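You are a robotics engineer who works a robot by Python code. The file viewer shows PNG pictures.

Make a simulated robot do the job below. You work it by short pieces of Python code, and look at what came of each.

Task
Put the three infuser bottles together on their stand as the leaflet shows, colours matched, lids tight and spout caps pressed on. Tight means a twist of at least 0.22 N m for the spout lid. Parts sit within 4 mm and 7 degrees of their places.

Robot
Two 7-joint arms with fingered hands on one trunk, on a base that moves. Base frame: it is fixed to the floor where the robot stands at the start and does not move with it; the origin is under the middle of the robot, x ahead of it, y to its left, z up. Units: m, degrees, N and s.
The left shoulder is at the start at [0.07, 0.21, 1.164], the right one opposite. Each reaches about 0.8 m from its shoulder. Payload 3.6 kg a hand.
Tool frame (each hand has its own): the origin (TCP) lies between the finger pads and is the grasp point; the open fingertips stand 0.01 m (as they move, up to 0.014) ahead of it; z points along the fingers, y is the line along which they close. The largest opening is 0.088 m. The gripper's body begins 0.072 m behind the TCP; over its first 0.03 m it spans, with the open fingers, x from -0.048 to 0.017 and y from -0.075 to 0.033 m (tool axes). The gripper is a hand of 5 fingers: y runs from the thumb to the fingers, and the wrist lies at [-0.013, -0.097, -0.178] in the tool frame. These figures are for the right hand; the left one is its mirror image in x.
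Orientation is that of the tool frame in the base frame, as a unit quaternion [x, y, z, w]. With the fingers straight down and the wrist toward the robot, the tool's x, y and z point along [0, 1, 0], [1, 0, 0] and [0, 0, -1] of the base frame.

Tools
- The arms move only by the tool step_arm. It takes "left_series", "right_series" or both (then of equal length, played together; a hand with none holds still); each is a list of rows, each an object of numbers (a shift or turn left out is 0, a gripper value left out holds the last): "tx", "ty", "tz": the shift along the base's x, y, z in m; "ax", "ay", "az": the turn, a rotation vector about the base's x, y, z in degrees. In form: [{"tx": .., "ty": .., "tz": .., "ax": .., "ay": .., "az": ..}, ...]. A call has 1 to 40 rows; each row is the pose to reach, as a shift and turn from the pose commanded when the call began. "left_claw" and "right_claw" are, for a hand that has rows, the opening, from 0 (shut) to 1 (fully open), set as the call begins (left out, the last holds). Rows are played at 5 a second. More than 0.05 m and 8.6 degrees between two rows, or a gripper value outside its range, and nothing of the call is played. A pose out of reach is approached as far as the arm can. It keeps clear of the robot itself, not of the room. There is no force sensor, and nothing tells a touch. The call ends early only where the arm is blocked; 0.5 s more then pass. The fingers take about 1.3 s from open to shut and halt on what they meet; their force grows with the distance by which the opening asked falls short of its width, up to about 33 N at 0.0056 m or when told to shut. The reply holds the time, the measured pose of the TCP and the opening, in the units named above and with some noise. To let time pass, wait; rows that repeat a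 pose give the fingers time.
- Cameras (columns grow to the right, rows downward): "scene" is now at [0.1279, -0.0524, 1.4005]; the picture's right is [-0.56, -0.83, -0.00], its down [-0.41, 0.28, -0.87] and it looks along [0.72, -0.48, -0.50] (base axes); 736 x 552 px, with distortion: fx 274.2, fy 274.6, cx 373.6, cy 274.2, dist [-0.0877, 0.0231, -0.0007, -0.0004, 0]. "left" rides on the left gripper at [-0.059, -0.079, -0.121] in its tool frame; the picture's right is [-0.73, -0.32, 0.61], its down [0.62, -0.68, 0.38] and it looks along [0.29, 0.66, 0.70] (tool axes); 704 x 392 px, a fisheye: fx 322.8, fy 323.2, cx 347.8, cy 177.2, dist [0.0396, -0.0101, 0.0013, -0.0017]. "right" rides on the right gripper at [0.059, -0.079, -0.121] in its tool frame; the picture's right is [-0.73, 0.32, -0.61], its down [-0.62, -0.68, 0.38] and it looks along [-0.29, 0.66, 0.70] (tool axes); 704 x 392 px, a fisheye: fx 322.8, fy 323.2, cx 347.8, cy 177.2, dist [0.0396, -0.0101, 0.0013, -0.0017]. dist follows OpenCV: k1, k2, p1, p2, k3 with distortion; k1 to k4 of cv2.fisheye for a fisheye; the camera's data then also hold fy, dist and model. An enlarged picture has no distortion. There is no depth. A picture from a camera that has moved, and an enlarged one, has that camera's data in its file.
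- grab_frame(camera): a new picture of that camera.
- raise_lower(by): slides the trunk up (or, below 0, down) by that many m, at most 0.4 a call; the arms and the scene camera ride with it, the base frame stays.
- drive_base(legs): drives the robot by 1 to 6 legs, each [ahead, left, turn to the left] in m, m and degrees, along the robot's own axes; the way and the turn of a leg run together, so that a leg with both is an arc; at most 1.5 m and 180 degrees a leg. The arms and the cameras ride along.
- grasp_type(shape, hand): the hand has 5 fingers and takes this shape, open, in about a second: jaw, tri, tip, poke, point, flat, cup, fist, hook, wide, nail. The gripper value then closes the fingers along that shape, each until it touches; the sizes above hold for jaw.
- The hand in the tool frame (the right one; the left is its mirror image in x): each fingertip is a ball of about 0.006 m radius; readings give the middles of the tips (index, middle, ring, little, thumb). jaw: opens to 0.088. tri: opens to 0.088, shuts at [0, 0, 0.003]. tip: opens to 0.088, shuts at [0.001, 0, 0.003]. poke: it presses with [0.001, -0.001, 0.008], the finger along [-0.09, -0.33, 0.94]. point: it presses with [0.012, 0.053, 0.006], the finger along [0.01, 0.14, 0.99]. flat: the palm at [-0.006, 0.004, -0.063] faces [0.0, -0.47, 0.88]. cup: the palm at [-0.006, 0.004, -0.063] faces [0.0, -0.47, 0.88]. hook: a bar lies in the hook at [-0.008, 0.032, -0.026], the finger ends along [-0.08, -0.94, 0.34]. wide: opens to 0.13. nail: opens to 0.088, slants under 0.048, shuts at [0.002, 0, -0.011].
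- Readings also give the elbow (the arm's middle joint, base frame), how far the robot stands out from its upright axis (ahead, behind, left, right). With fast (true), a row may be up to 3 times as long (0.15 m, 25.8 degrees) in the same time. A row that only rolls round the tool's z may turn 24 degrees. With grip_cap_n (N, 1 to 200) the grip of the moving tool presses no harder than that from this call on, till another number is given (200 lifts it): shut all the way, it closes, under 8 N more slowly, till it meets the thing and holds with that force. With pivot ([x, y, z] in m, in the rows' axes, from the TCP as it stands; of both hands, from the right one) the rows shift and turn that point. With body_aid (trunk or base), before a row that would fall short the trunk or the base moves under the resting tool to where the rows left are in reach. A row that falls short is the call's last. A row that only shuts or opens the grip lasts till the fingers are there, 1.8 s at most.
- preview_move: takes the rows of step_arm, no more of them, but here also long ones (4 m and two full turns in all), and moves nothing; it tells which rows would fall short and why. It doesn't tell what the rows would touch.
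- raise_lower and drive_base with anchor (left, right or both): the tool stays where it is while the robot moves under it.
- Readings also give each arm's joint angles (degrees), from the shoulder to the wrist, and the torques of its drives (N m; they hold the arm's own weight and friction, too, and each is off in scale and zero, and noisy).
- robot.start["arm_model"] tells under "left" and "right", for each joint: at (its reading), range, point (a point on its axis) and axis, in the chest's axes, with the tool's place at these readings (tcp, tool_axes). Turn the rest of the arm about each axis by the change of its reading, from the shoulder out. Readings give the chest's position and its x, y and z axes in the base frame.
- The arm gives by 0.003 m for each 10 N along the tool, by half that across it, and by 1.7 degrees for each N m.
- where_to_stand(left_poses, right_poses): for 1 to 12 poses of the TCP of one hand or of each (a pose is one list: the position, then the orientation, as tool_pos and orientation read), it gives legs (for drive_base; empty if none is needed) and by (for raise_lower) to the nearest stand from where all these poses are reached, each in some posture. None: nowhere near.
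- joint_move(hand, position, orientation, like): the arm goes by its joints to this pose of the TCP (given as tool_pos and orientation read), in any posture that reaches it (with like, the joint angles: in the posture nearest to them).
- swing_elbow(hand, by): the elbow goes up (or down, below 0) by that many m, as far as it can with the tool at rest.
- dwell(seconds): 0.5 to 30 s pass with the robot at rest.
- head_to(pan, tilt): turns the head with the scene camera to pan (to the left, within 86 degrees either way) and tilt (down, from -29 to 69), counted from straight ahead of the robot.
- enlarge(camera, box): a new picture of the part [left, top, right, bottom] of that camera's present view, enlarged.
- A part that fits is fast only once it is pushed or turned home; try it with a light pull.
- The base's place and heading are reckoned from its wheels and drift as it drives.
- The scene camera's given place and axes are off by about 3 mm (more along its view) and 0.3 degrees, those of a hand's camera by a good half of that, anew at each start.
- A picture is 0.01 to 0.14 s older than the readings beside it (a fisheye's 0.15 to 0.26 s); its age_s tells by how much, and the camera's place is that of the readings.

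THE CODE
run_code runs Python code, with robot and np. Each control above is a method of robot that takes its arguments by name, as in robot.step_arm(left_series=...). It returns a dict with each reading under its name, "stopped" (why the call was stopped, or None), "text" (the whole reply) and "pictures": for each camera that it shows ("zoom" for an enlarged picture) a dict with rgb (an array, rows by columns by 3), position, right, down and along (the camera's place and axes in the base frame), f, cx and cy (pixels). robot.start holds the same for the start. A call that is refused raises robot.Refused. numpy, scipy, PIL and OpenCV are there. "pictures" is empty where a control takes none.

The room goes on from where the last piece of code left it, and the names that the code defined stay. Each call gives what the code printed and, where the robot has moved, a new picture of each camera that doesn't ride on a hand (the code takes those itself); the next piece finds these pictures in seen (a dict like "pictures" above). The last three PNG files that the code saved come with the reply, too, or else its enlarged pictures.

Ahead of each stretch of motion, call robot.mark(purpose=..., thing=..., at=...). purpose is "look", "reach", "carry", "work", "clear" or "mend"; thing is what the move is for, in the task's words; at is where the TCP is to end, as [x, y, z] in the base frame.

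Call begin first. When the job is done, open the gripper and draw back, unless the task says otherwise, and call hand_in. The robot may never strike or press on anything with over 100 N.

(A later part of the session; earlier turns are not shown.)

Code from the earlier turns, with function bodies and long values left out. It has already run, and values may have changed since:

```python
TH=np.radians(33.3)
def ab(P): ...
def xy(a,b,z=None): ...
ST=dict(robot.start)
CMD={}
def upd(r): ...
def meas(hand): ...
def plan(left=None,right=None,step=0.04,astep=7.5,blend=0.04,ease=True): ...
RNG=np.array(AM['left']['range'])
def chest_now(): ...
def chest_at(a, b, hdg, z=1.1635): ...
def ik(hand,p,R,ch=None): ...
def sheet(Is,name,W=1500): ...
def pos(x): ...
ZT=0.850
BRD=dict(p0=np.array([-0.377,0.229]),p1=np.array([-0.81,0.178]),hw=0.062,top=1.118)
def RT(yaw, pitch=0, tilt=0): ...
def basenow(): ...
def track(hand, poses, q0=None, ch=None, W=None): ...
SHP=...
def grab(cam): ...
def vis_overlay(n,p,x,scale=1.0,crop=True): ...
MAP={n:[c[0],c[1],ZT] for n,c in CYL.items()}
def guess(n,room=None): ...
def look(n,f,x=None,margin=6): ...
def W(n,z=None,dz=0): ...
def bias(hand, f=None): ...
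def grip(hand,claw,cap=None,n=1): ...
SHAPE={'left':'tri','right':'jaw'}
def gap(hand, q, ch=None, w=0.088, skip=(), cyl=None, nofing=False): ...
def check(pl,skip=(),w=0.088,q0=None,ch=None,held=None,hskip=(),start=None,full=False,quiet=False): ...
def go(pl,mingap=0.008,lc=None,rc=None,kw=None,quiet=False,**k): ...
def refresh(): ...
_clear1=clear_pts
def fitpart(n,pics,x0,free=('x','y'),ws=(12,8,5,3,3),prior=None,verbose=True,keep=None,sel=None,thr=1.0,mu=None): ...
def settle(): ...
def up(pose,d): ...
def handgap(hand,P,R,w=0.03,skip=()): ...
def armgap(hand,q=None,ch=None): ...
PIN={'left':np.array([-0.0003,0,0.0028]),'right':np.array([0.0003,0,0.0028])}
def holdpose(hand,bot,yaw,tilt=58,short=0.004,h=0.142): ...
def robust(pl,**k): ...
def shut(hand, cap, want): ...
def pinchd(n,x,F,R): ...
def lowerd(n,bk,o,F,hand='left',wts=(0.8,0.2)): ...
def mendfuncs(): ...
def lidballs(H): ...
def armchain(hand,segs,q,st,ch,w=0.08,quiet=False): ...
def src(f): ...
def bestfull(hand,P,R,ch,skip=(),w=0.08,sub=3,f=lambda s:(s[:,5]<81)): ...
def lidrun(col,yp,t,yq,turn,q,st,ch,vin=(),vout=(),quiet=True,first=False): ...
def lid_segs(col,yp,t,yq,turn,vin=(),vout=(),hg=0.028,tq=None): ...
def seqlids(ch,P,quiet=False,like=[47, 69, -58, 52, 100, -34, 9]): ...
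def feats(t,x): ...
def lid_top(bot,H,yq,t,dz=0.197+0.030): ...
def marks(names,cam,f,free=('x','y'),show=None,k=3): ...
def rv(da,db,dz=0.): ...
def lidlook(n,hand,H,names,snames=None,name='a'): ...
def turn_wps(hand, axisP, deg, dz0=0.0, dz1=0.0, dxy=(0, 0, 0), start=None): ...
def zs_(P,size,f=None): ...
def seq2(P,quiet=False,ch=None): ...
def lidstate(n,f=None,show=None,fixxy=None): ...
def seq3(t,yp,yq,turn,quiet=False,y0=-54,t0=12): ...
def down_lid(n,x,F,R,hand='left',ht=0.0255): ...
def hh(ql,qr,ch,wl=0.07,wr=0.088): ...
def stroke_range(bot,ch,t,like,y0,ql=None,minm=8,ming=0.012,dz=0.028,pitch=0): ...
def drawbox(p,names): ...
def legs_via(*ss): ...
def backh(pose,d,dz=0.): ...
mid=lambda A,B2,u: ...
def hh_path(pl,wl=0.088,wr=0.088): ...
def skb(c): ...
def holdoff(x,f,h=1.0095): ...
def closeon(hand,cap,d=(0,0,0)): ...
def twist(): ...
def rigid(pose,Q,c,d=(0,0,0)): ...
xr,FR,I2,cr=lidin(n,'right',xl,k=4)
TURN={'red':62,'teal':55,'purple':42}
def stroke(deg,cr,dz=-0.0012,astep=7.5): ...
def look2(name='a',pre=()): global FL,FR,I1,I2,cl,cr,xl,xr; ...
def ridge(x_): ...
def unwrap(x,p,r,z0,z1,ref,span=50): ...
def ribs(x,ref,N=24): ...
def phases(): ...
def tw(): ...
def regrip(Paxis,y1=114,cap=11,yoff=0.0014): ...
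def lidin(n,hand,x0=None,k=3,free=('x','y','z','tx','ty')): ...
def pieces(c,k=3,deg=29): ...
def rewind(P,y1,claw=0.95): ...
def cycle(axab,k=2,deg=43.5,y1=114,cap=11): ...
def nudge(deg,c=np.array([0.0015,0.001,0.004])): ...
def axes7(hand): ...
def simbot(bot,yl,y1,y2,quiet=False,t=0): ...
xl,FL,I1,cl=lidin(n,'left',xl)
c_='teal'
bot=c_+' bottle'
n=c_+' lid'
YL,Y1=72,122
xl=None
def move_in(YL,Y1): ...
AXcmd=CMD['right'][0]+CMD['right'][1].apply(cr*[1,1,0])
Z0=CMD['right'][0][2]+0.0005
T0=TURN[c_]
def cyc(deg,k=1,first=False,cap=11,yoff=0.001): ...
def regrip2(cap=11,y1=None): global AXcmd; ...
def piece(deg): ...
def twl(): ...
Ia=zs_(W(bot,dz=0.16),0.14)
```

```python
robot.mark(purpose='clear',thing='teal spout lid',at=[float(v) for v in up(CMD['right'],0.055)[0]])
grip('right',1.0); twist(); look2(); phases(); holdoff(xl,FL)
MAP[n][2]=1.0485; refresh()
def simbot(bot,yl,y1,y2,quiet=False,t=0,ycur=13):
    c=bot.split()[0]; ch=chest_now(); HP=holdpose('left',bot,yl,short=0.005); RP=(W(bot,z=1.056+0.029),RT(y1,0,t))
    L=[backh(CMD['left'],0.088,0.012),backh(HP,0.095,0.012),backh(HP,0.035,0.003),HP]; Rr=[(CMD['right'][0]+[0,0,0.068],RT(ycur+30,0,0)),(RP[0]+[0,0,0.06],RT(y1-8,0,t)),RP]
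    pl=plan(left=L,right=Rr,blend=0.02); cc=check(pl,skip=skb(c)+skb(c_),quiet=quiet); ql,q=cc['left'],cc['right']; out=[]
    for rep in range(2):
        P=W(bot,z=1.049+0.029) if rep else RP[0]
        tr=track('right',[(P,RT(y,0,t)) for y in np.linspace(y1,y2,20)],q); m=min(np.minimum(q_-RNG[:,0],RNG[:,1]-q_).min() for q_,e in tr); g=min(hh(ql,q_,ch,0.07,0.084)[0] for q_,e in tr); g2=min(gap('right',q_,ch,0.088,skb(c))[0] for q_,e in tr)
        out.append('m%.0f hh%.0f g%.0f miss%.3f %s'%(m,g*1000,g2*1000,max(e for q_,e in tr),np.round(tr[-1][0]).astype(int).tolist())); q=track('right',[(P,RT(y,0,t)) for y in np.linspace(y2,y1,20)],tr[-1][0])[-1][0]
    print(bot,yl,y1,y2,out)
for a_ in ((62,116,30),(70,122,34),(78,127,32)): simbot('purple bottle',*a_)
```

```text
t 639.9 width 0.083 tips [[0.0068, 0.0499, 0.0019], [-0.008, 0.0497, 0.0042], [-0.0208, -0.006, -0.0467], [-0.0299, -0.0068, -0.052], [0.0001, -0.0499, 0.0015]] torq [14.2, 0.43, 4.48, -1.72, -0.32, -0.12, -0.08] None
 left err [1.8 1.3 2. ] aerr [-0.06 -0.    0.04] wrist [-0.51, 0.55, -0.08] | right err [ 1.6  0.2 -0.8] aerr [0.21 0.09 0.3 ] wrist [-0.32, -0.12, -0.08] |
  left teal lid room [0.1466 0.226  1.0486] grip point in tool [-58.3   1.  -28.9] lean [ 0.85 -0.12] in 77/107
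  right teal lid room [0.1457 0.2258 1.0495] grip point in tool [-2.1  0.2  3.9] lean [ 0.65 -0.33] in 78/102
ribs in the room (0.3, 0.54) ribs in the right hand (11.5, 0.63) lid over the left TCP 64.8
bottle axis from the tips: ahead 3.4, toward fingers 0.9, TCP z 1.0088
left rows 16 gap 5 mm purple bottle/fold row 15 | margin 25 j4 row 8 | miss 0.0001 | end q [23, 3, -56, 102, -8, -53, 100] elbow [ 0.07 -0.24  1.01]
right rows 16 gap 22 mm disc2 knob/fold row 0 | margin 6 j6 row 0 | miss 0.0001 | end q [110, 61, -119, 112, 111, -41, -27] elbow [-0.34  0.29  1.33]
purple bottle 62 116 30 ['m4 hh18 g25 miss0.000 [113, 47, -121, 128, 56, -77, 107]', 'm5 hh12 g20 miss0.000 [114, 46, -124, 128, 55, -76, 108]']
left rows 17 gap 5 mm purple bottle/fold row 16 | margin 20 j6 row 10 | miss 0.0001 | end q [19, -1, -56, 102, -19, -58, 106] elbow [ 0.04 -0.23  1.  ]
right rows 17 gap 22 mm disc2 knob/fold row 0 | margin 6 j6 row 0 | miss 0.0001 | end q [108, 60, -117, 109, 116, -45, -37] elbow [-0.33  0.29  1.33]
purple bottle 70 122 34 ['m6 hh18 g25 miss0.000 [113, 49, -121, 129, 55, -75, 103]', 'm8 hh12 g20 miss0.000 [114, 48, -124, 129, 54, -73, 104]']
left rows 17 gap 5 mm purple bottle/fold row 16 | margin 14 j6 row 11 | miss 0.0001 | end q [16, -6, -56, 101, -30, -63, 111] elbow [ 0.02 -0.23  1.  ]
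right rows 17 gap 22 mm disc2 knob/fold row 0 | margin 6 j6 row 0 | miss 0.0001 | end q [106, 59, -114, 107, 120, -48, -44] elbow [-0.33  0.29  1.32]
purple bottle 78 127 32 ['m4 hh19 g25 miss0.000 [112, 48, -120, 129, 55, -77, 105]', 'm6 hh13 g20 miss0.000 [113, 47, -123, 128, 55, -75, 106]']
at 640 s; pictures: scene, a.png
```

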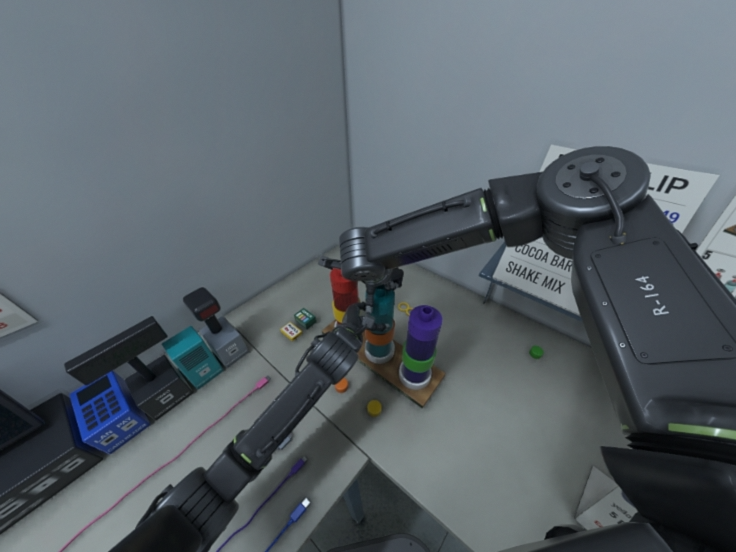

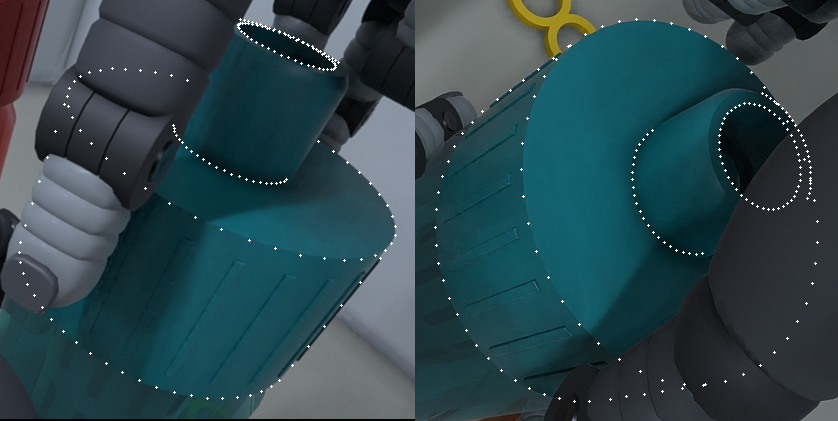

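```python
robot.mark(purpose='clear',thing='teal bottle',at=[float(v) for v in backh(CMD['left'],0.088,0.012)[0]])
grip('left',1.0); T=np.array(ST['left_fingertips']); assert T[0,1]-T[4,1]>0.094
c_='purple'; bot=c_+' bottle'; n=c_+' lid'; YL,Y1=70,122
HP=holdpose('left',bot,YL,short=0.005); RP=(W(bot,z=1.056+0.029),RT(Y1,0,0))
pl=plan(left=[backh(CMD['left'],0.088,0.012),backh(HP,0.095,0.012),backh(HP,0.06,0.008)],right=[(CMD['right'][0]+[0,0,0.068],RT(43,0,0)),(RP[0]+[0,0,0.06],RT(Y1-8,0,0)),(RP[0]+[0,0,0.045],RP[1])],blend=0.02); assert hh_path(pl)>0.01
robot.mark(purpose='reach',thing='purple bottle and its spout lid',at=[float(v) for v in HP[0]])
go(pl,mingap=0.006,skip=('!teal lid',)); settle()
f=grab('scene'); lidstate('teal lid',f); marks(['orange sleeve','ringR','ringT','ringP'],'scene',f)
xl=None; look2(); bl=bias('left',FL); br=bias('right',FR); print(bl[0],br[0]); holdoff(xl,FL)
```

```text
t 641.9 width 0.0851 tips [[-0.0069, 0.0477, 0.0025], [0.0065, 0.0486, 0.0036], [0.0209, -0.005, -0.0472], [0.0313, -0.0058, -0.0533], [-0.0002, -0.0502, 0.0009]] torq [11.53, -2.77, 3.07, 7.17, -0.37, 0.63, -0.05] None
hand to hand 29 ('thumb', 'thumb')
left rows 16 gap 9 mm teal bottle/fold row 0 | margin 19 j6 row 13 | miss 0.0001 | end q [16, 8, -54, 115, -16, -61, 104] elbow [ 0.06 -0.28  1.  ]
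right rows 16 gap 16 mm teal basket/thumb row 0 | margin 6 j6 row 0 | miss 0.0001 | end q [113, 61, -114, 110, 119, -50, -35] elbow [-0.34  0.29  1.34]
t 645.6 stopped=None
 left p [ 0.7321 -0.5374  1.0177] err(mm) [ 0.1  1.6 -0.5] aerr [ 0.1  0.  -0.1] w 0.0851 q [15, 8, -53, 116, -15, -61, 103] elb [ 0.49 -0.16  0.99]
 right p [ 0.7469 -0.6026  1.1282] err(mm) [ 0.4 -0.2 -1.8] aerr [ 0.4 -0.1  0.1] w 0.0830 q [112, 61, -114, 110, 120, -50, -35] elb [ 0.47 -0.86  1.34]
NOTE ["left joints allow a turn about the tool's z of: [340.0, -20.0]", "right joints allow a turn about the tool's z of: [170.0, -70.0]"]
[130, 128, 128, 126] 168 0.56
teal lid free fit [0.1437 0.2229 1.0509] lean [ 0.34 -0.1 ] | on the bottle axis: z 1.0483, across 0.4 mm
[42, 42, 42] 44 0.2
   scene orange sleeve off map a,b,z [0.5 0.1 0. ] in 42/44 {'x': 0.06, 'y': 0.05}
[63, 63, 63] 67 0.1
   scene ringR off map a,b,z [0.5 0.1 0. ] in 63/67 {'x': 0.05, 'y': 0.04}
[19, 19, 18] 36 0.91
   scene ringT off map a,b,z [0.7 0.8 0. ] in 19/36 {'x': 0.11, 'y': 0.09}
[45, 45, 45] 59 0.33
   scene ringP off map a,b,z [0.3 0.2 0. ] in 45/59 {'x': 0.05, 'y': 0.05}
  left purple lid room [0.0292 0.2237 1.0567] grip point in tool [-88.4  -1.6  21.8] lean [ 0.1  -0.01] in 137/168
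  right purple lid room [0.0294 0.2253 1.0553] grip point in tool [ 0.7 -0.5 47.8] lean [ 0.3  -0.09] in 135/154
[-0.0001 -0.0024 -0.0003] [-0.0009 -0.0001  0.0019]
bottle axis from the tips: ahead 63.0, toward fingers -1.5, TCP z 1.0185
at 646 s; pictures: scene, a.png
```

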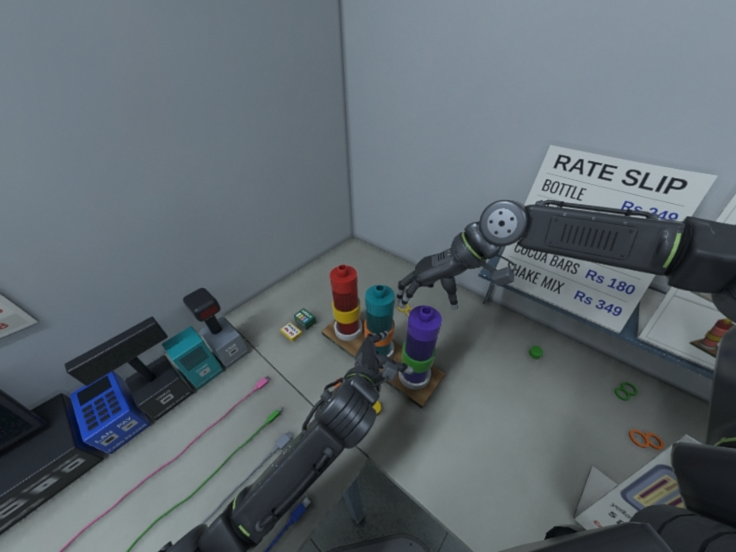

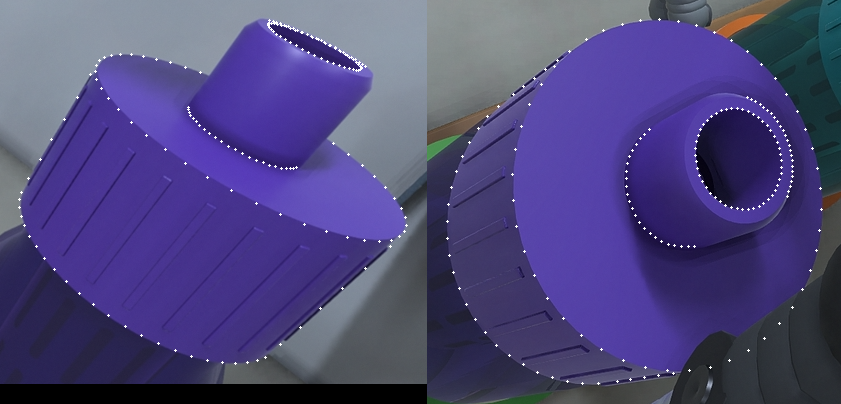

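```python
bl=(bl[0]*0.6,bl[1]); br=(br[0]*0.6,br[1])
AXT=move_in(YL,Y1)
```

```text
hand to hand 19 ('finger', 'finger')
left rows 3 gap 5 mm purple bottle/fold row 2 | margin 21 j6 row 0 | miss 0.0000 | end q [18, -2, -55, 102, -20, -57, 105] elbow [ 0.04 -0.24  1.  ]
right rows 3 gap 27 mm disc3 knob/fold row 2 | margin 30 j3 row 2 | miss 0.0000 | end q [108, 60, -117, 110, 116, -44, -36] elbow [-0.33  0.29  1.33]
t 647.3 stopped=None
 left p [ 0.7482 -0.5959  1.0091] err(mm) [2.1 1.1 0.1] aerr [ 0.1 -0.1  0.2] w 0.0851 q [19, -1, -56, 102, -19, -58, 106] elb [ 0.51 -0.21  1.  ]
 right p [ 0.7466 -0.602   1.0841] err(mm) [ 1.2  1.1 -1.3] aerr [0.3 0.2 0.3] w 0.0830 q [110, 60, -120, 110, 118, -44, -37] elb [ 0.48 -0.85  1.33]
NOTE ["left joints allow a turn about the tool's z of: [350.0, -10.0]", "right joints allow a turn about the tool's z of: [170.0, -80.0]"]
  left purple lid room [0.0289 0.2241 1.0561] grip point in tool [-63.4  -3.5 -34.3] lean [-0.23 -0.02] in 125/162
  right purple lid room [0.0294 0.2258 1.0549] grip point in tool [-0.9  0.2  4.3] lean [0.34 0.01] in 91/114
bottle axis from the tips: ahead 2.1, toward fingers -3.8, TCP z 1.0093
at 648 s; pictures: scene, a.png
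```

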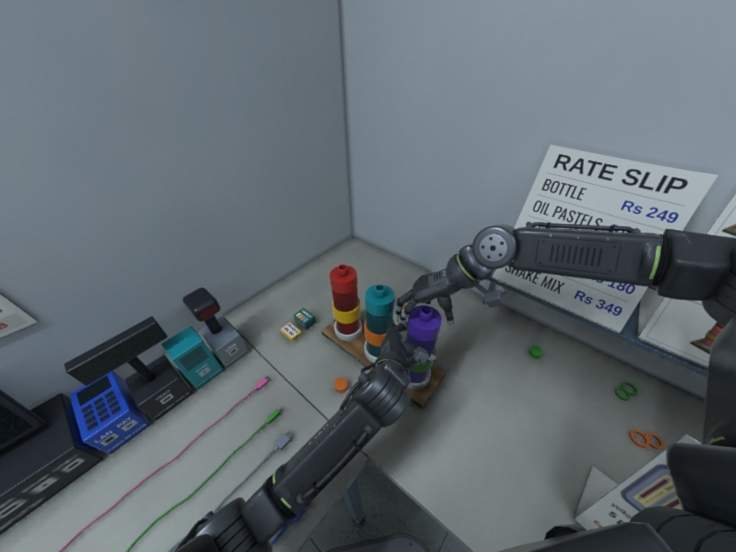

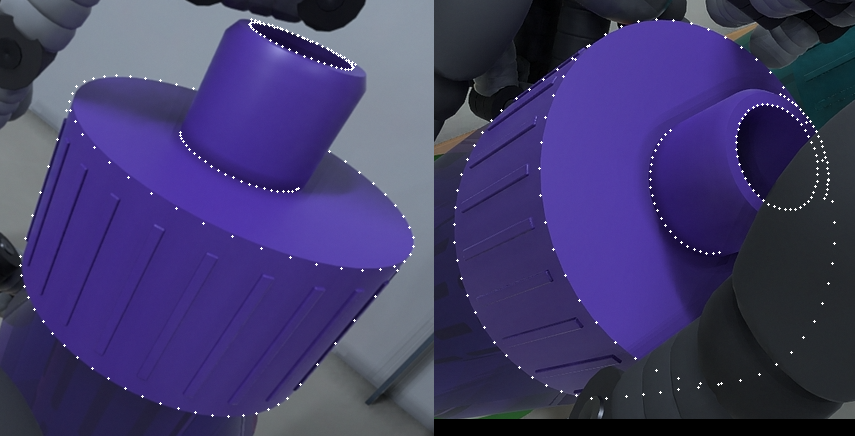

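```python
robot.mark(purpose='work',thing='purple spout lid: screw tight while the bottle is held',at=[float(v) for v in CMD['right'][0]])
AX0=CMD['right'][0]+CMD['right'][1].apply(cr*[1,1,0]); Z0=CMD['right'][0][2]+0.0005; T0=TURN[c_]
closeon('right',11,CMD['right'][1].apply([-0.0005,-0.0008,0]))
closeon('left',18,CMD['left'][1].apply([0,-0.002,0]))
settle(); twist(); look2(); holdoff(xl,FL); phases()
assert np.linalg.norm(ab(pos(xr))[:2]-MAP[bot][:2])<0.003
def regrip3(cap=11):
    dzt=0.004*(TURN[c_]-T0)/360; MAP[n][2]=1.056-dzt-0.0005; refresh()
    P=np.array([AX0[0],AX0[1],Z0-dzt])-RT(Y1,0,0).apply([0,0.0012,0]); rewind(P,Y1); closeon('right',cap); look2()
def setaxis():
    global AXcmd
    assert xr['_in']>55 and np.linalg.norm(cr[:2])<0.005; AXcmd=CMD['right'][0]+CMD['right'][1].apply(cr*[1,1,0])
def full(deg):
    setaxis(); t_=piece(deg); look2(); phases(); assert np.linalg.norm(ab(pos(xr))[:2]-MAP[bot][:2])<0.004; return t_
t_=full(89)
if not t_: regrip3(); t_=full(89)
```

```text
right closed: t 649.8 tips y [ 0.0378  0.0365 -0.0334] torq [11.26, -2.42, 5.65, -0.31, 0.31, 0.5, -0.07] None
left closed: t 650.9 tips y [ 0.044   0.04   -0.0482] torq [8.57, -5.57, 1.85, 7.48, -0.36, 0.64, 0.0] None
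 left err [1.9 0.9 1.3] aerr [ 0.21 -0.24  0.13] wrist [-0.41, 0.71, -0.07] | right err [ 1.4 -1.  -1.4] aerr [0.16 0.22 0.33] wrist [0.46, 0.41, -0.07] |
  left purple lid room [0.028  0.2239 1.0572] grip point in tool [-63.   -1.9 -34.6] lean [-0.1   0.33] in 117/158
  right purple lid room [0.0308 0.2253 1.0555] grip point in tool [0.9 1.7 3.2] lean [0.22 0.19] in 96/121
bottle axis from the tips: ahead 1.5, toward fingers -2.2, TCP z 1.0104
ribs in the room (0.1, 0.61) ribs in the right hand (8.0, 0.57) lid over the left TCP 71.8
hand to hand 23 ('finger', 'finger')
right rows 14 gap 26 mm disc3 knob/fold row 13 | margin 7 j6 row 13 | miss 0.0000 | end q [115, 47, -124, 129, 56, -74, 105] elbow [-0.27  0.28  1.37]
NOTE ["right joints allow a turn about the tool's z of: [80.0, -160.0]"]
turned 131 q [113, 48, -122, 130, 55, -76, 105]
 left err [2.2 0.9 1.5] aerr [ 0.09 -0.22  0.03] wrist [-0.46, 0.65, 0.04] | right err [-0.3  0.1 -0.3] aerr [ 0.1 -0.2  0.2] wrist [-0.32, 0.08, -0.01] |
  left purple lid room [0.0285 0.2244 1.0563] grip point in tool [-62.2  -1.3 -33.9] lean [0.3  0.74] in 71/90
  right purple lid room [0.0278 0.223  1.0547] grip point in tool [1.4 1.8 3.7] lean [ 0.04 -0.06] in 92/125
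ribs in the room (2.2, 0.65) ribs in the right hand (9.0, 0.61) lid over the left TCP 70.7
hand to hand 20 ('finger', 'finger')
right rows 7 gap 27 mm disc3 knob/fold row 6 | margin 8 j6 row 0 | miss 0.0000 | end q [110, 60, -120, 109, 118, -43, -39] elbow [-0.33  0.29  1.34]
NOTE ["right joints allow a turn about the tool's z of: [170.0, -70.0]"]
right closed: t 661.9 tips y [ 0.0371  0.0357 -0.0345] torq [10.98, -1.75, 5.56, -0.26, 0.32, 0.31, -0.05] None
  left purple lid room [0.0274 0.2248 1.0561] grip point in tool [-62.6  -2.3 -33.4] lean [-0.25  0.06] in 121/156
  right purple lid room [0.0281 0.2249 1.056 ] grip point in tool [1.4 0.5 5.1] lean [ 0.12 -0.1 ] in 102/124
hand to hand 23 ('finger', 'finger')
right rows 14 gap 27 mm disc3 knob/fold row 0 | margin 4 j6 row 13 | miss 0.0000 | end q [112, 49, -120, 129, 55, -77, 103] elbow [-0.28  0.29  1.35]
NOTE ["right joints allow a turn about the tool's z of: [90.0, -170.0]"]
turned 220 q [113, 49, -120, 129, 56, -76, 103]
 left err [2.4 0.7 1.3] aerr [ 0.26 -0.35 -0.09] wrist [-0.32, 0.43, 0.01] | right err [ 0.2  0.3 -0.9] aerr [-0.03  0.25  0.32] wrist [-0.33, -0.19, -0.03] |
  left purple lid room [0.0277 0.2253 1.0552] grip point in tool [-61.9  -2.1 -32.7] lean [0.02 0.27] in 69/102
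  right purple lid room [0.0281 0.2258 1.0538] grip point in tool [2.2 0.4 5.1] lean [ 0.04 -0.25] in 100/130
ribs in the room (2.9, 0.64) ribs in the right hand (9.2, 0.61) lid over the left TCP 69.8
at 665 s; pictures: scene, a.png
```

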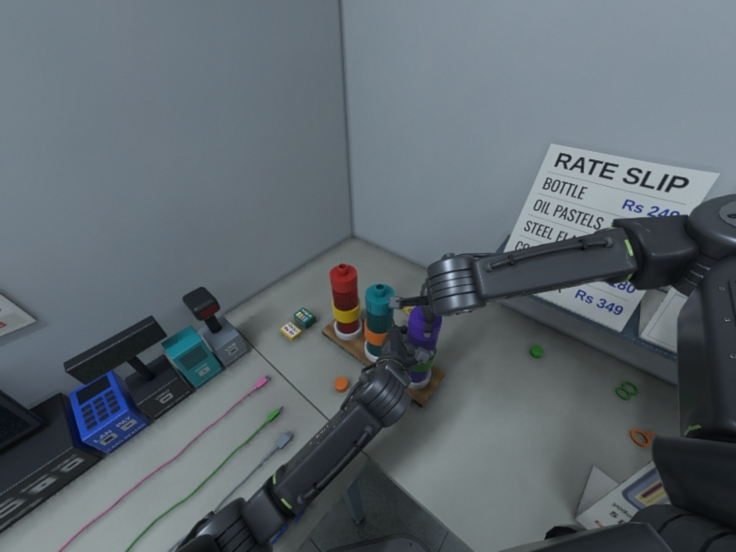

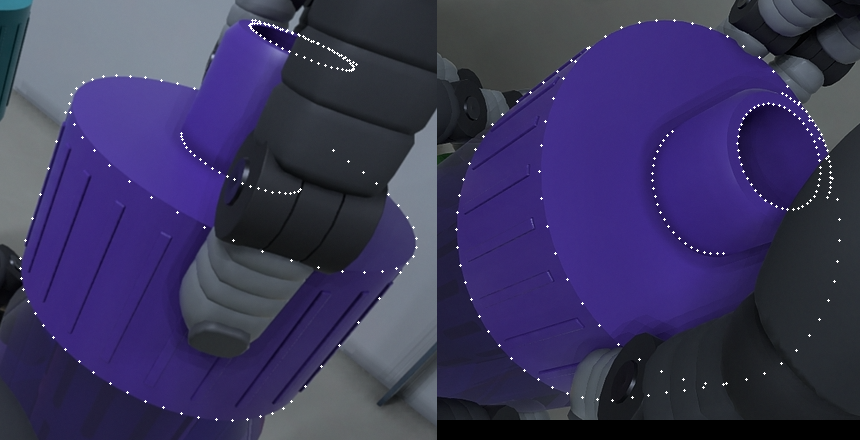

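```python
for i in range(5):
    regrip3(); t_=full(88)
    if t_: print('resists'); break
```

```text
hand to hand 19 ('finger', 'finger')
right rows 7 gap 26 mm disc3 knob/fold row 6 | margin 8 j6 row 0 | miss 0.0000 | end q [109, 60, -118, 109, 118, -44, -38] elbow [-0.33  0.29  1.33]
NOTE ["right joints allow a turn about the tool's z of: [170.0, -70.0]"]
right closed: t 670.9 tips y [ 0.0375  0.0372 -0.0351] torq [11.1, -1.84, 5.31, -0.4, 0.16, 0.27, -0.08] None
  left purple lid room [0.0275 0.2261 1.0552] grip point in tool [-62.5  -1.8 -31.9] lean [-0.07 -0.25] in 116/156
  right purple lid room [0.0278 0.226  1.054 ] grip point in tool [-0.9  1.3  5. ] lean [ 0.34 -0.41] in 89/116
hand to hand 23 ('finger', 'finger')
right rows 14 gap 24 mm disc3 knob/fold row 13 | margin 5 j6 row 13 | miss 0.0000 | end q [112, 49, -119, 129, 55, -76, 102] elbow [-0.28  0.29  1.35]
NOTE ["right joints allow a turn about the tool's z of: [90.0, -160.0]"]
turned 308 q [112, 49, -120, 129, 55, -76, 102]
 left err [2.7 0.2 0.6] aerr [ 0.26 -0.35 -0.09] wrist [0.13, 0.81, 0.01] | right err [-0.3  2.   0.3] aerr [ 0.41 -0.    0.14] wrist [-0.39, 0.09, 0.02] |
  left purple lid room [0.0285 0.2256 1.0541] grip point in tool [-61.4  -1.3 -31.2] lean [ 0.52 -0.41] in 63/89
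  right purple lid room [0.0292 0.2261 1.0532] grip point in tool [-1.3  0.4  4.7] lean [ 0.15 -0.23] in 87/120
ribs in the room (6.4, 0.64) ribs in the right hand (11.3, 0.62) lid over the left TCP 68.6
hand to hand 18 ('finger', 'finger')
right rows 7 gap 25 mm disc3 knob/fold row 6 | margin 8 j6 row 0 | miss 0.0000 | end q [109, 60, -118, 109, 118, -44, -38] elbow [-0.33  0.29  1.33]
NOTE ["right joints allow a turn about the tool's z of: [170.0, -70.0]"]
right closed: t 679.9 tips y [ 0.0412  0.0381 -0.0342] torq [11.21, -2.21, 5.78, -0.06, 0.32, 0.52, -0.06] None
  left purple lid room [0.0284 0.2256 1.0542] grip point in tool [-61.5  -1.4 -31.4] lean [0.12 0.15] in 113/155
  right purple lid room [0.0299 0.2254 1.053 ] grip point in tool [-0.9  2.5  4.9] lean [ 0.53 -0.08] in 91/115
hand to hand 23 ('finger', 'finger')
right rows 14 gap 23 mm disc3 knob/fold row 13 | margin 5 j6 row 13 | miss 0.0000 | end q [110, 49, -119, 129, 54, -76, 102] elbow [-0.28  0.29  1.35]
NOTE ["right joints allow a turn about the tool's z of: [90.0, -160.0]"]
turned 396 q [113, 48, -122, 129, 55, -75, 104]
 left err [1.4 0.5 1.4] aerr [ 0.17 -0.21  0.01] wrist [-0.41, 0.96, 0.01] | right err [-0.3 -0.5  0.2] aerr [-0.06  0.1   0.05] wrist [-0.05, 0.21, -0.08] |
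  left purple lid room [0.0279 0.2247 1.0512] grip point in tool [-60.7  -1.1 -30.4] lean [ 0.4  -0.75] in 59/84
  right purple lid room [0.0292 0.2265 1.0519] grip point in tool [-1.6  1.4  5.6] lean [ 0.2  -0.39] in 88/116
ribs in the room (8.6, 0.67) ribs in the right hand (0.7, 0.63) lid over the left TCP 67.6
hand to hand 17 ('finger', 'finger')
right rows 7 gap 24 mm disc3 knob/fold row 0 | margin 9 j6 row 0 | miss 0.0000 | end q [110, 60, -121, 109, 119, -43, -39] elbow [-0.33  0.29  1.34]
NOTE ["right joints allow a turn about the tool's z of: [170.0, -80.0]"]
right closed: t 688.9 tips y [ 0.0356  0.0361 -0.0351] torq [11.34, -1.43, 5.53, -0.21, 0.23, 0.38, -0.06] None
  left purple lid room [0.0283 0.2264 1.0528] grip point in tool [-61.3  -0.4 -30.2] lean [ 0.21 -0.36] in 113/154
  right purple lid room [0.0291 0.228  1.0531] grip point in tool [-2.   0.3  4.5] lean [ 0.68 -0.38] in 89/112
hand to hand 21 ('finger', 'finger')
right rows 14 gap 23 mm disc3 knob/fold row 13 | margin 5 j6 row 13 | miss 0.0000 | end q [109, 50, -118, 128, 54, -76, 101] elbow [-0.28  0.29  1.35]
NOTE ["right joints allow a turn about the tool's z of: [90.0, -160.0]"]
turned 484 q [110, 49, -119, 128, 54, -76, 102]
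 left err [1.9 0.  1.5] aerr [ 0.17 -0.21  0.01] wrist [-0.29, 0.4, 0.01] | right err [0.4 0.9 1. ] aerr [0.22 0.29 0.3 ] wrist [-0.64, -0.28, -0.02] |
  left purple lid room [0.0278 0.2271 1.0522] grip point in tool [-61.3  -0.4 -29.1] lean [ 0.72 -0.22] in 60/77
  right purple lid room [0.0294 0.2282 1.0509] grip point in tool [-2.3 -0.1  4.6] lean [ 0.6  -1.05] in 78/113
ribs in the room (12.2, 0.68) ribs in the right hand (3.3, 0.58) lid over the left TCP 67.4
hand to hand 16 ('finger', 'finger')
right rows 7 gap 23 mm disc3 knob/fold row 6 | margin 8 j6 row 0 | miss 0.0000 | end q [108, 60, -118, 109, 117, -43, -38] elbow [-0.33  0.29  1.33]
NOTE ["right joints allow a turn about the tool's z of: [170.0, -80.0]"]
right closed: t 697.7 tips y [ 0.0362  0.037  -0.0352] torq [11.38, -2.18, 5.69, -0.13, 0.28, 0.57, -0.06] None
  left purple lid room [0.0284 0.2263 1.0519] grip point in tool [-61.   -0.2 -29.3] lean [ 0.29 -0.27] in 111/153
  right purple lid room [0.0299 0.2266 1.0516] grip point in tool [-1.8  0.6  5. ] lean [ 0.59 -0.41] in 81/111
hand to hand 20 ('finger', 'finger')
right rows 14 gap 22 mm disc3 knob/fold row 13 | margin 5 j6 row 13 | miss 0.0000 | end q [110, 49, -118, 128, 54, -76, 102] elbow [-0.28  0.29  1.35]
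NOTE ["right joints allow a turn about the tool's z of: [90.0, -160.0]"]
turned 572 q [110, 49, -119, 128, 54, -76, 102]
 left err [1.7 0.6 1.3] aerr [ 0.21 -0.24  0.13] wrist [0.17, 0.67, -0.12] | right err [ 0.3  0.2 -0.3] aerr [0.19 0.13 0.05] wrist [-0.55, 0.13, -0.01] |
  left purple lid room [0.029  0.2264 1.0507] grip point in tool [-60.2  -0.7 -28.2] lean [ 0.36 -0.91] in 62/86
  right purple lid room [0.0303 0.2281 1.0509] grip point in tool [-1.9  0.4  4.4] lean [ 0.28 -0.86] in 81/114
ribs in the room (0.2, 0.65) ribs in the right hand (5.7, 0.61) lid over the left TCP 66.0
hand to hand 16 ('finger', 'finger')
right rows 7 gap 22 mm disc3 knob/fold row 6 | margin 8 j6 row 0 | miss 0.0000 | end q [108, 60, -118, 109, 117, -44, -38] elbow [-0.33  0.29  1.33]
NOTE ["right joints allow a turn about the tool's z of: [170.0, -80.0]"]
right closed: t 706.8 tips y [ 0.0347  0.0348 -0.0369] torq [10.98, -1.21, 5.61, -0.37, 0.27, 0.42, -0.07] None
  left purple lid room [0.0284 0.2269 1.051 ] grip point in tool [-60.8  -0.8 -28.2] lean [ 0.32 -0.69] in 115/155
  right purple lid room [0.0279 0.228  1.0502] grip point in tool [-2.2 -0.6  5. ] lean [ 0.42 -0.81] in 87/111
hand to hand 20 ('finger', 'finger')
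right rows 14 gap 22 mm disc3 knob/fold row 13 | margin 5 j6 row 13 | miss 0.0000 | end q [109, 50, -118, 128, 53, -76, 102] elbow [-0.28  0.29  1.35]
NOTE ["right joints allow a turn about the tool's z of: [90.0, -160.0]"]
turned 660 q [110, 49, -120, 128, 54, -75, 102]
 left err [1.3 0.5 1.2] aerr [ 0.17 -0.21  0.01] wrist [-0.36, 0.65, 0.03] | right err [-0.4  0.4  0.5] aerr [ 0.22  0.29 -0.11] wrist [-0.3, -0.21, -0.05] |
  left purple lid room [0.0284 0.2271 1.0499] grip point in tool [-60.   -0.6 -27.1] lean [ 0.28 -0.91] in 62/86
  right purple lid room [0.0282 0.2295 1.0495] grip point in tool [-2.3 -1.3  4.6] lean [ 0.52 -1.02] in 77/112
ribs in the room (2.5, 0.65) ribs in the right hand (7.6, 0.6) lid over the left TCP 65.2
Traceback (most recent call last):
  File "code284", line 2, in <module>
    regrip3(); t_=full(88)
                  ~~~~^^^^
  File "code283", line 14, in full
    setaxis(); t_=piece(deg); look2(); phases(); assert np.linalg.norm(ab(pos(xr))[:2]-MAP[bot][:2])<0.004; return t_
                                                        ^^^^^^^^^^^^^^^^^^^^^^^^^^^^^^^^^^^^^^^^^^^^^^^^^^
AssertionError
at 710 s; pictures: scene, a.png
```

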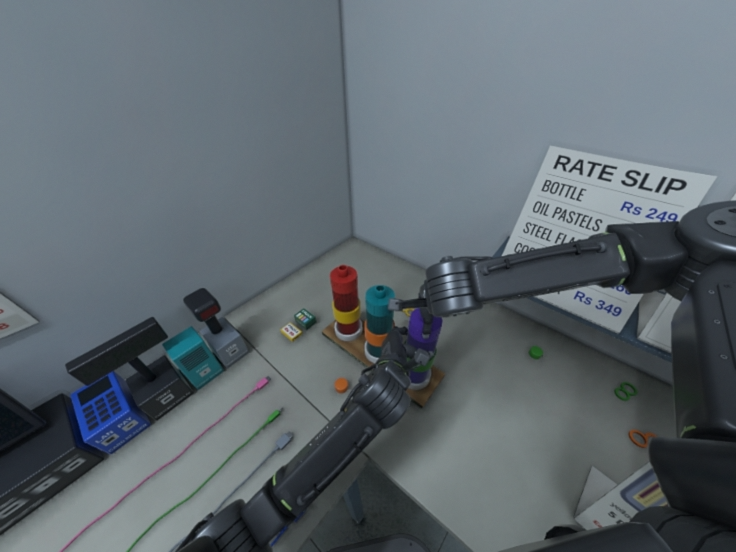

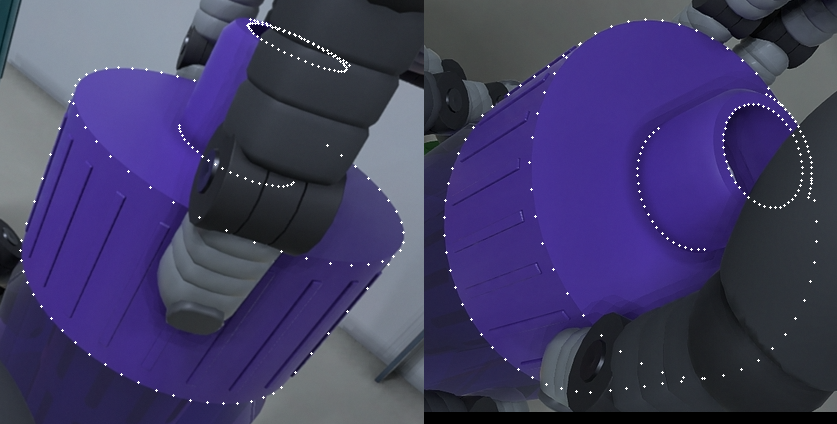

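```python
AX0=AX0+rv(-0.0003,0.002)
regrip3(); phases(); setaxis(); twist(); Ia=zs_(W(bot,dz=0.16),0.14)
t_=piece(50)
for i in range(4):
    a_,t_=tw()
    if t_>0.25 and a_>0.7: break
    piece(8)
settle(); twist(); look2(); phases(); print(np.round(ST['right_joint angles']),axes7('right')); sheet([Ia,zs_(W(bot,dz=0.16),0.14)],'b')
```

```text
hand to hand 16 ('finger', 'finger')
right rows 7 gap 23 mm disc3 knob/fold row 0 | margin 8 j6 row 0 | miss 0.0000 | end q [108, 60, -119, 109, 117, -43, -39] elbow [-0.33  0.29  1.33]
NOTE ["right joints allow a turn about the tool's z of: [170.0, -80.0]"]
right closed: t 715.5 tips y [ 0.0352  0.0362 -0.0357] torq [10.75, -1.28, 5.68, -0.33, 0.27, 0.37, -0.08] None
  left purple lid room [0.0281 0.2273 1.0501] grip point in tool [-60.1  -0.8 -27. ] lean [ 0.32 -0.79] in 113/155
  right purple lid room [0.0284 0.2273 1.0509] grip point in tool [-0.6 -0.3  4.2] lean [ 0.55 -0.97] in 88/113
ribs in the room (1.4, 0.59) ribs in the right hand (9.1, 0.55) lid over the left TCP 65.3
 left err [1.3 0.4 1.4] aerr [ 0.18 -0.02  0.19] wrist [-0.3, 0.29, -0.12] | right err [ 0.6 -0.6  0.1] aerr [-0.02 -0.11 -0.04] wrist [0.27, 0.37, -0.08] |
hand to hand 21 ('finger', 'finger')
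right rows 9 gap 23 mm disc3 knob/fold row 0 | margin 18 j4 row 8 | miss 0.0001 | end q [113, 61, -123, 126, 60, -48, 56] elbow [-0.34  0.29  1.34]
NOTE ["right joints allow a turn about the tool's z of: [120.0, -130.0]"]
turned 710 q [112, 61, -121, 126, 61, -48, 54]
 left err [2.6 0.2 0.7] aerr [ 0.24 -0.21 -0.17] wrist [-0.28, -0.16, -0.09] | right err [ 0.8 -0.8  0.1] aerr [0.32 0.04 0.58] wrist [-0.34, -0.06, 0.04] |
right rows 2 gap 23 mm disc3 knob/fold row 1 | margin 17 j4 row 1 | miss 0.0000 | end q [111, 60, -120, 127, 57, -54, 66] elbow [-0.33  0.29  1.33]
NOTE ["right joints allow a turn about the tool's z of: [120.0, -130.0]"]
turned 718
 left err [2.4 0.4 0.8] aerr [ 0.13 -0.19 -0.27] wrist [-0.29, -0.16, -0.05] | right err [ 0.3 -0.5  0. ] aerr [0.   0.   0.52] wrist [-0.2, -0.17, 0.11] |
right rows 2 gap 23 mm disc3 knob/fold row 1 | margin 16 j4 row 1 | miss 0.0000 | end q [110, 58, -119, 128, 54, -60, 76] elbow [-0.32  0.29  1.33]
NOTE ["right joints allow a turn about the tool's z of: [110.0, -140.0]"]
turned 726
 left err [2.4 0.7 0.9] aerr [ 0.02 -0.18 -0.38] wrist [-0.15, 0.05, -0.02] | right err [ 0.7  1.3 -0.5] aerr [ 0.16 -0.16  0.82] wrist [-0.43, 0.0, 0.17] |
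right rows 2 gap 23 mm disc3 knob/fold row 1 | margin 14 j6 row 1 | miss 0.0000 | end q [109, 56, -118, 129, 53, -67, 85] elbow [-0.31  0.29  1.33]
NOTE ["right joints allow a turn about the tool's z of: [100.0, -150.0]"]
turned 734
 left err [1.7 1.2 1.6] aerr [ 0.06 -0.21 -0.46] wrist [-0.23, 0.1, -0.01] | right err [ 0.7  1.8 -0.6] aerr [0.34 0.14 1.12] wrist [-0.46, -0.1, 0.33] |
 left err [1.9 1.4 1.6] aerr [ 0.06 -0.21 -0.46] wrist [-0.18, 0.12, 0.07] | right err [ 0.6  1.9 -0.6] aerr [0.34 0.14 1.12] wrist [-0.45, 0.01, 0.3] |
  left purple lid room [0.0291 0.2282 1.0501] grip point in tool [-59.7  -1.  -26. ] lean [-0.21 -1.01] in 103/138
  right purple lid room [0.0277 0.2275 1.0493] grip point in tool [-1.1 -1.   4.4] lean [ 0.   -1.37] in 79/113
ribs in the room (6.2, 0.59) ribs in the right hand (13.3, 0.6) lid over the left TCP 64.5
[ 109.   56. -117.  129.   53.  -66.   84.] [-0.27  0.6  -0.8 ]
at 721 s; pictures: scene, a.png, b.png
```

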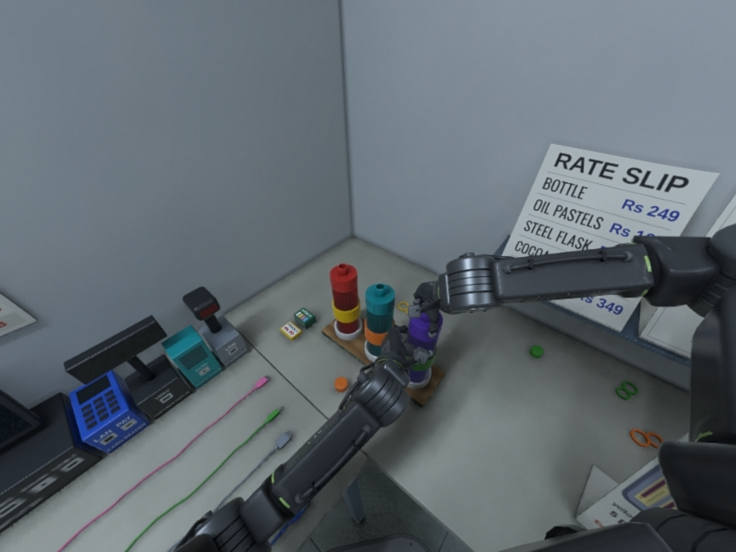

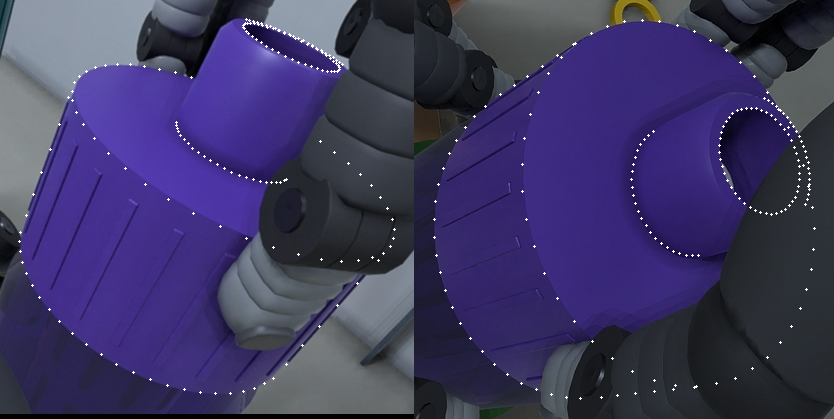

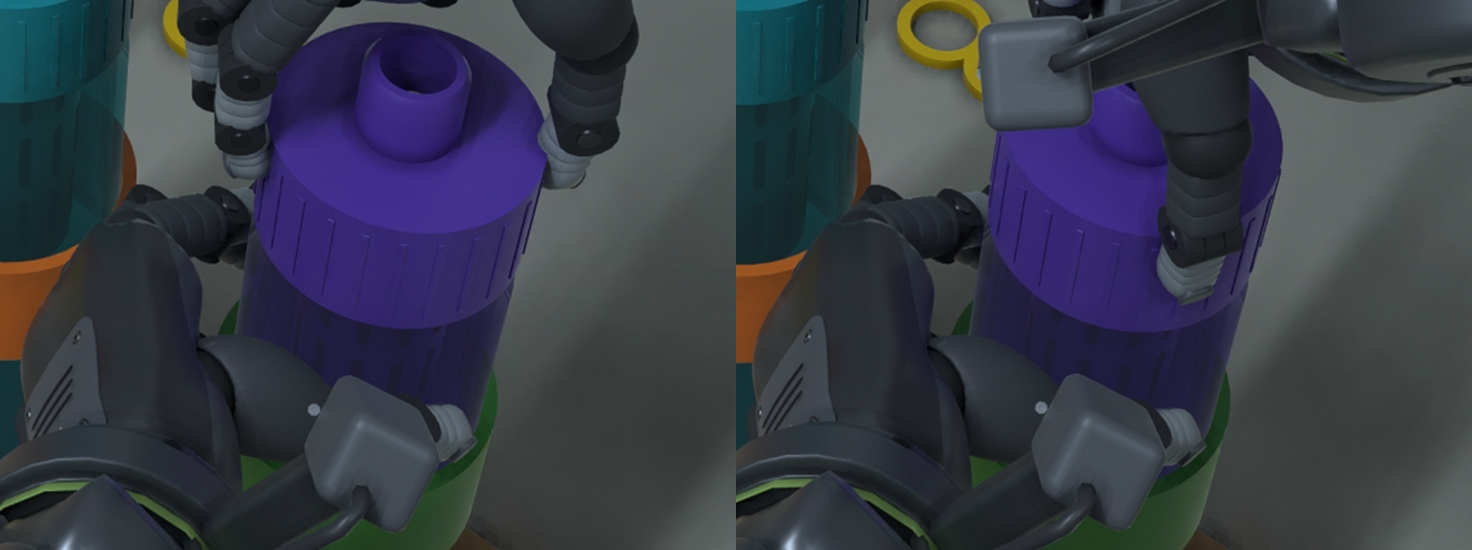

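```python
robot.mark(purpose='clear',thing='purple bottle and its spout lid',at=[float(v) for v in up(CMD['right'],0.06)[0]])
r=upd(robot.step_arm(right_series=[dict(tx=0.,ty=0.,tz=0.)],right_claw=1.0)); 
grip('left',1.0); settle(); twist(); MAP[n][2]=1.0485; refresh(); look2(); phases(); holdoff(xl,FL); print(ST['right_fingertips'])
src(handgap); print(BRD if 'BRD' in globals() else None); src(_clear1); print(PIN)
```

```text
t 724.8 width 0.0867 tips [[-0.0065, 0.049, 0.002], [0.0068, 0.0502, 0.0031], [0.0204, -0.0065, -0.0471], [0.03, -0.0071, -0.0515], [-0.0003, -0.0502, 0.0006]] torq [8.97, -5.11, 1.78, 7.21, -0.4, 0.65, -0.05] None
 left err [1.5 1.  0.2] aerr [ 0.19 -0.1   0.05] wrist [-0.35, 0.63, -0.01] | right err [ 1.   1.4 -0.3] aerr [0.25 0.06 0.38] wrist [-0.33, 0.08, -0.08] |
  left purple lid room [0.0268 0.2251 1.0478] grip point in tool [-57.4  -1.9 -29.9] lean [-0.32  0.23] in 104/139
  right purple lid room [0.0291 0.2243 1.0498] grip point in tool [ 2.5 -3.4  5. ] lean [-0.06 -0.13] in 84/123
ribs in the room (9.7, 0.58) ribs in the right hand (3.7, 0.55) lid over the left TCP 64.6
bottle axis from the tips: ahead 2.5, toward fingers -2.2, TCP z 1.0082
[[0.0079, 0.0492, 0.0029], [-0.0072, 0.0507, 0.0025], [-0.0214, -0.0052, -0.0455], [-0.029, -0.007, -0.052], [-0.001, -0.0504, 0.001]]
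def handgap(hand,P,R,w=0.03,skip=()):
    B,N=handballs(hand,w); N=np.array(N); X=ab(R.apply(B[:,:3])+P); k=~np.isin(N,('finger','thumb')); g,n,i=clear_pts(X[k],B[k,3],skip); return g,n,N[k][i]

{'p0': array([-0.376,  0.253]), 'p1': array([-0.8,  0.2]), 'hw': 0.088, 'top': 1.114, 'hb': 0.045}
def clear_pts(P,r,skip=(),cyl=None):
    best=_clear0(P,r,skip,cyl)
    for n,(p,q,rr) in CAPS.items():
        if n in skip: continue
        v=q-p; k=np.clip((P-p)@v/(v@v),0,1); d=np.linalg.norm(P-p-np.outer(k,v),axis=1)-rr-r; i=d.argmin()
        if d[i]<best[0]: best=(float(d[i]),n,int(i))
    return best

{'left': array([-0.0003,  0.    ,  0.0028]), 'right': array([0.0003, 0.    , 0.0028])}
at 725 s; pictures: scene, a.png
```

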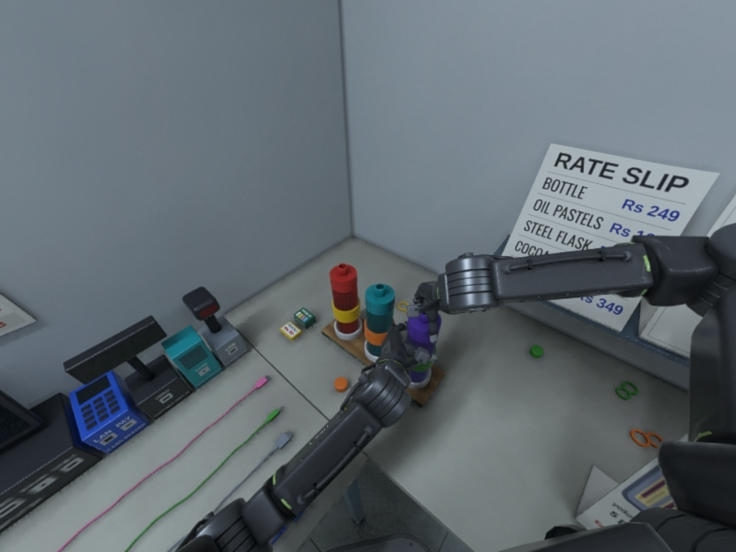

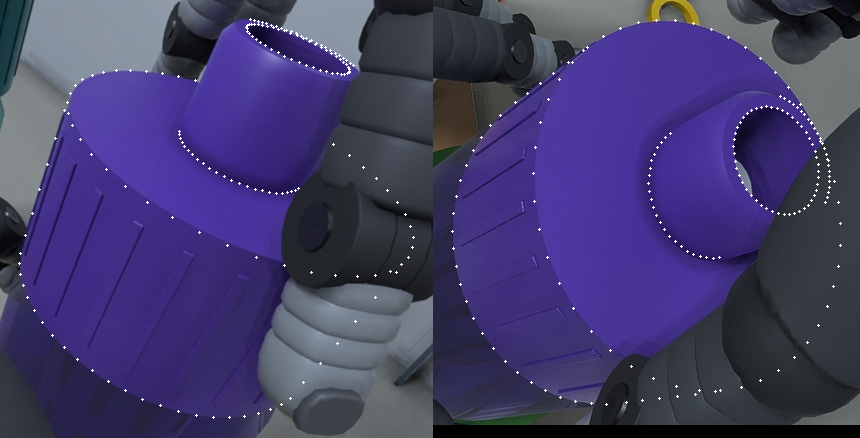

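```python
f=grab('scene'); Is=[]
for m in ('green loop','orange loop'):
    g=guess(m); p_=look(m,f,g,margin=15)
    for flip in (0,1):
        g2=dict(g)
        if flip: g2['x']+=0.0309*np.cos(g['yaw']); g2['y']+=0.0309*np.sin(g['yaw']); g2['yaw']+=np.pi
        x_=fitpart(m,[p_],g2,('x','y','yaw'),ws=(8,5,3),verbose=False,prior={'yaw':1}); print(m,flip,ab(pos(x_)),'%.3f'%(x_['yaw']-TH),x_['_in'],x_['_n'],round(x_['_med'],2))
        if not flip: Is.append(vis_overlay(m,p_,x_))
sheet(Is,'a'); print(SHP['loop'],SHP['cap'])
def ehead(m): y=MAP[m][3]; return np.degrees(np.arctan2(np.cos(y),-np.sin(y)))
def waist(m,z=0.0065): y=MAP[m][3]; return xy(MAP[m][0]+0.0166*np.cos(y),MAP[m][1]-0.0166*np.sin(y),ZT+z)
def ev(hand,P,R,ch,skip=(),w=0.04,sub=3):
    hg=handgap(hand,P,R,w,skip)
    if hg[0]<0.002: return (-1,0,0,hg,None)
    sol,d=ik(hand,P,R,ch)
    if len(sol)==0: return (-2,0,0,hg,None)
    sol=sol[sol[:,7]>4]; out=[]
    for s in sol[::sub]:
        g=armgap(hand,s[:7],ch); out.append((min(s[7],g[0]*0.6,(s[3]-5)),s[7],g,hg,s[:7]))
    return max(out,key=lambda o:o[0]) if out else (-3,0,0,hg,None)
def fmt(o): return {-1:'hand %s'%(o[3][1:],),-2:'far',-3:'lim'}[o[0]] if o[4] is None else 'm%.0f a%d(%s) h%.0f(%s) %s'%(o[1],o[2][0],o[2][1],o[3][0]*1000,o[3][1],np.round(o[4]).astype(int).tolist())
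SHAPE['right']='tip'
s0=basenow()
for z_ in (1.286,1.22,1.17):
    ch=chest_at(*s0,z_); print('== chest',z_)
    for m in ('green loop','orange loop','yellow loop'):
        for side in (90,-90):
            y=(ehead(m)+side+180)%360-180
            for t in ((-45,-35,35) if m!='yellow loop' else (-35,-15,0,15)):
                o=ev('right',waist(m),RT(y,0,t),ch,skip=('table',m))
                if o[4] is not None: print(m,'yaw %.0f t %d'%(y,t),fmt(o))
SHAPE['right']='tri'
```

```text
green loop 0 [-0.4344  0.5462  0.8498] 1.129 138 140 0.08
green loop 1 [-0.4224  0.5195  0.8498] 4.278 49 82 0.71
orange loop 0 [-0.461   0.4165  0.8498] -2.639 119 122 0.1
orange loop 1 [-0.4877  0.4298  0.8498] 0.504 42 54 0.47
{'r1': np.float64(0.017971952755900158), 'i1': np.float64(0.013040647210518725), 'r2': np.float64(0.01646971976341818), 'i2': np.float64(0.011440708131913058), 'd': np.float64(0.03097370395070788), 'h': np.float64(0.004911866298936636)} {'r': np.float64(0.01653460373670371), 'h': np.float64(0.018398124720667274)}
== chest 1.286
green loop yaw -115 t -45 m31 a50(shelf) h39(orange loop) [44, 12, 87, 53, -104, -49, 141]
green loop yaw -115 t -35 m19 a31(shelf) h42(shelf) [40, 17, 76, 50, -85, -62, 129]
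green loop yaw 65 t 35 m9 a13(shelf) h28(shelf) [58, 32, 125, 65, -18, -72, -157]
orange loop yaw 29 t -35 m6 a-13(board) h24(tray) [17, 72, -121, 25, -115, -75, -84]
orange loop yaw -151 t -45 m17 a36(shelf) h64(shelf) [55, 15, 111, 56, 51, 64, -16]
orange loop yaw -151 t -35 m13 a17(shelf) h42(shelf) [55, 17, 108, 57, -117, -68, 150]
yellow loop yaw -5 t -35 m27 a-8(purple bottle) h9(green sleeve) [67, 22, -109, 46, 26, -36, 145]
yellow loop yaw -5 t -15 m7 a-33(purple lid) h7(teal bottle) [72, 4, -140, 21, 85, -38, 107]
== chest 1.22
green loop yaw -115 t -45 m31 a51(shelf) h39(orange loop) [58, 8, 98, 68, 65, 41, -51]
green loop yaw -115 t -35 m25 a37(shelf) h42(shelf) [53, 11, 88, 65, 83, 56, -64]
green loop yaw 65 t 35 m37 a9(shelf) h28(shelf) [58, 98, -110, 77, 67, 10, -11]
orange loop yaw 29 t -35 m15 a10(board) h24(tray) [24, 91, -109, 50, -134, -66, -85]
orange loop yaw -151 t -45 m23 a34(shelf) h64(shelf) [68, 13, 114, 71, 42, 58, -22]
orange loop yaw -151 t -35 m14 a24(shelf) h42(shelf) [64, 14, 106, 70, -121, -67, 141]
yellow loop yaw -5 t -35 m35 a2(purple bottle) h9(green sleeve) [71, 30, -100, 62, 27, -46, 137]
yellow loop yaw -5 t -15 m26 a-14(purple lid) h7(teal bottle) [77, 19, -108, 46, 52, -55, 111]
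== chest 1.17
green loop yaw -115 t -45 m29 a51(shelf) h39(orange loop) [67, 6, 102, 76, -120, -37, 123]
green loop yaw -115 t -35 m25 a41(shelf) h42(shelf) [60, 10, 89, 72, 79, 56, -72]
green loop yaw 65 t 35 m42 a8(shelf) h28(shelf) [18, 105, -75, 84, 75, 13, -11]
orange loop yaw 29 t -45 m5 a-47(board) h23(tray) [-58, 67, 35, 45, 159, -74, -52]
orange loop yaw 29 t -35 m9 a15(board) h24(tray) [144, 78, 117, 59, 62, 72, 90]
orange loop yaw -151 t -45 m24 a37(shelf) h64(shelf) [75, 11, 112, 78, 40, 57, -27]
orange loop yaw -151 t -35 m15 a28(shelf) h42(shelf) [71, 12, 104, 78, -124, -66, 136]
yellow loop yaw -5 t -35 m32 a4(purple bottle) h9(green sleeve) [82, 32, -112, 70, 35, -48, 140]
yellow loop yaw -5 t -15 m21 a-7(purple lid) h7(teal bottle) [83, 23, -108, 55, 54, -60, 111]
yellow loop yaw -5 t 0 m6 a-29(purple lid spout) h14(teal bottle) [88, 4, -141, 29, -85, 60, -89]
at 725 s; pictures: a.png
```

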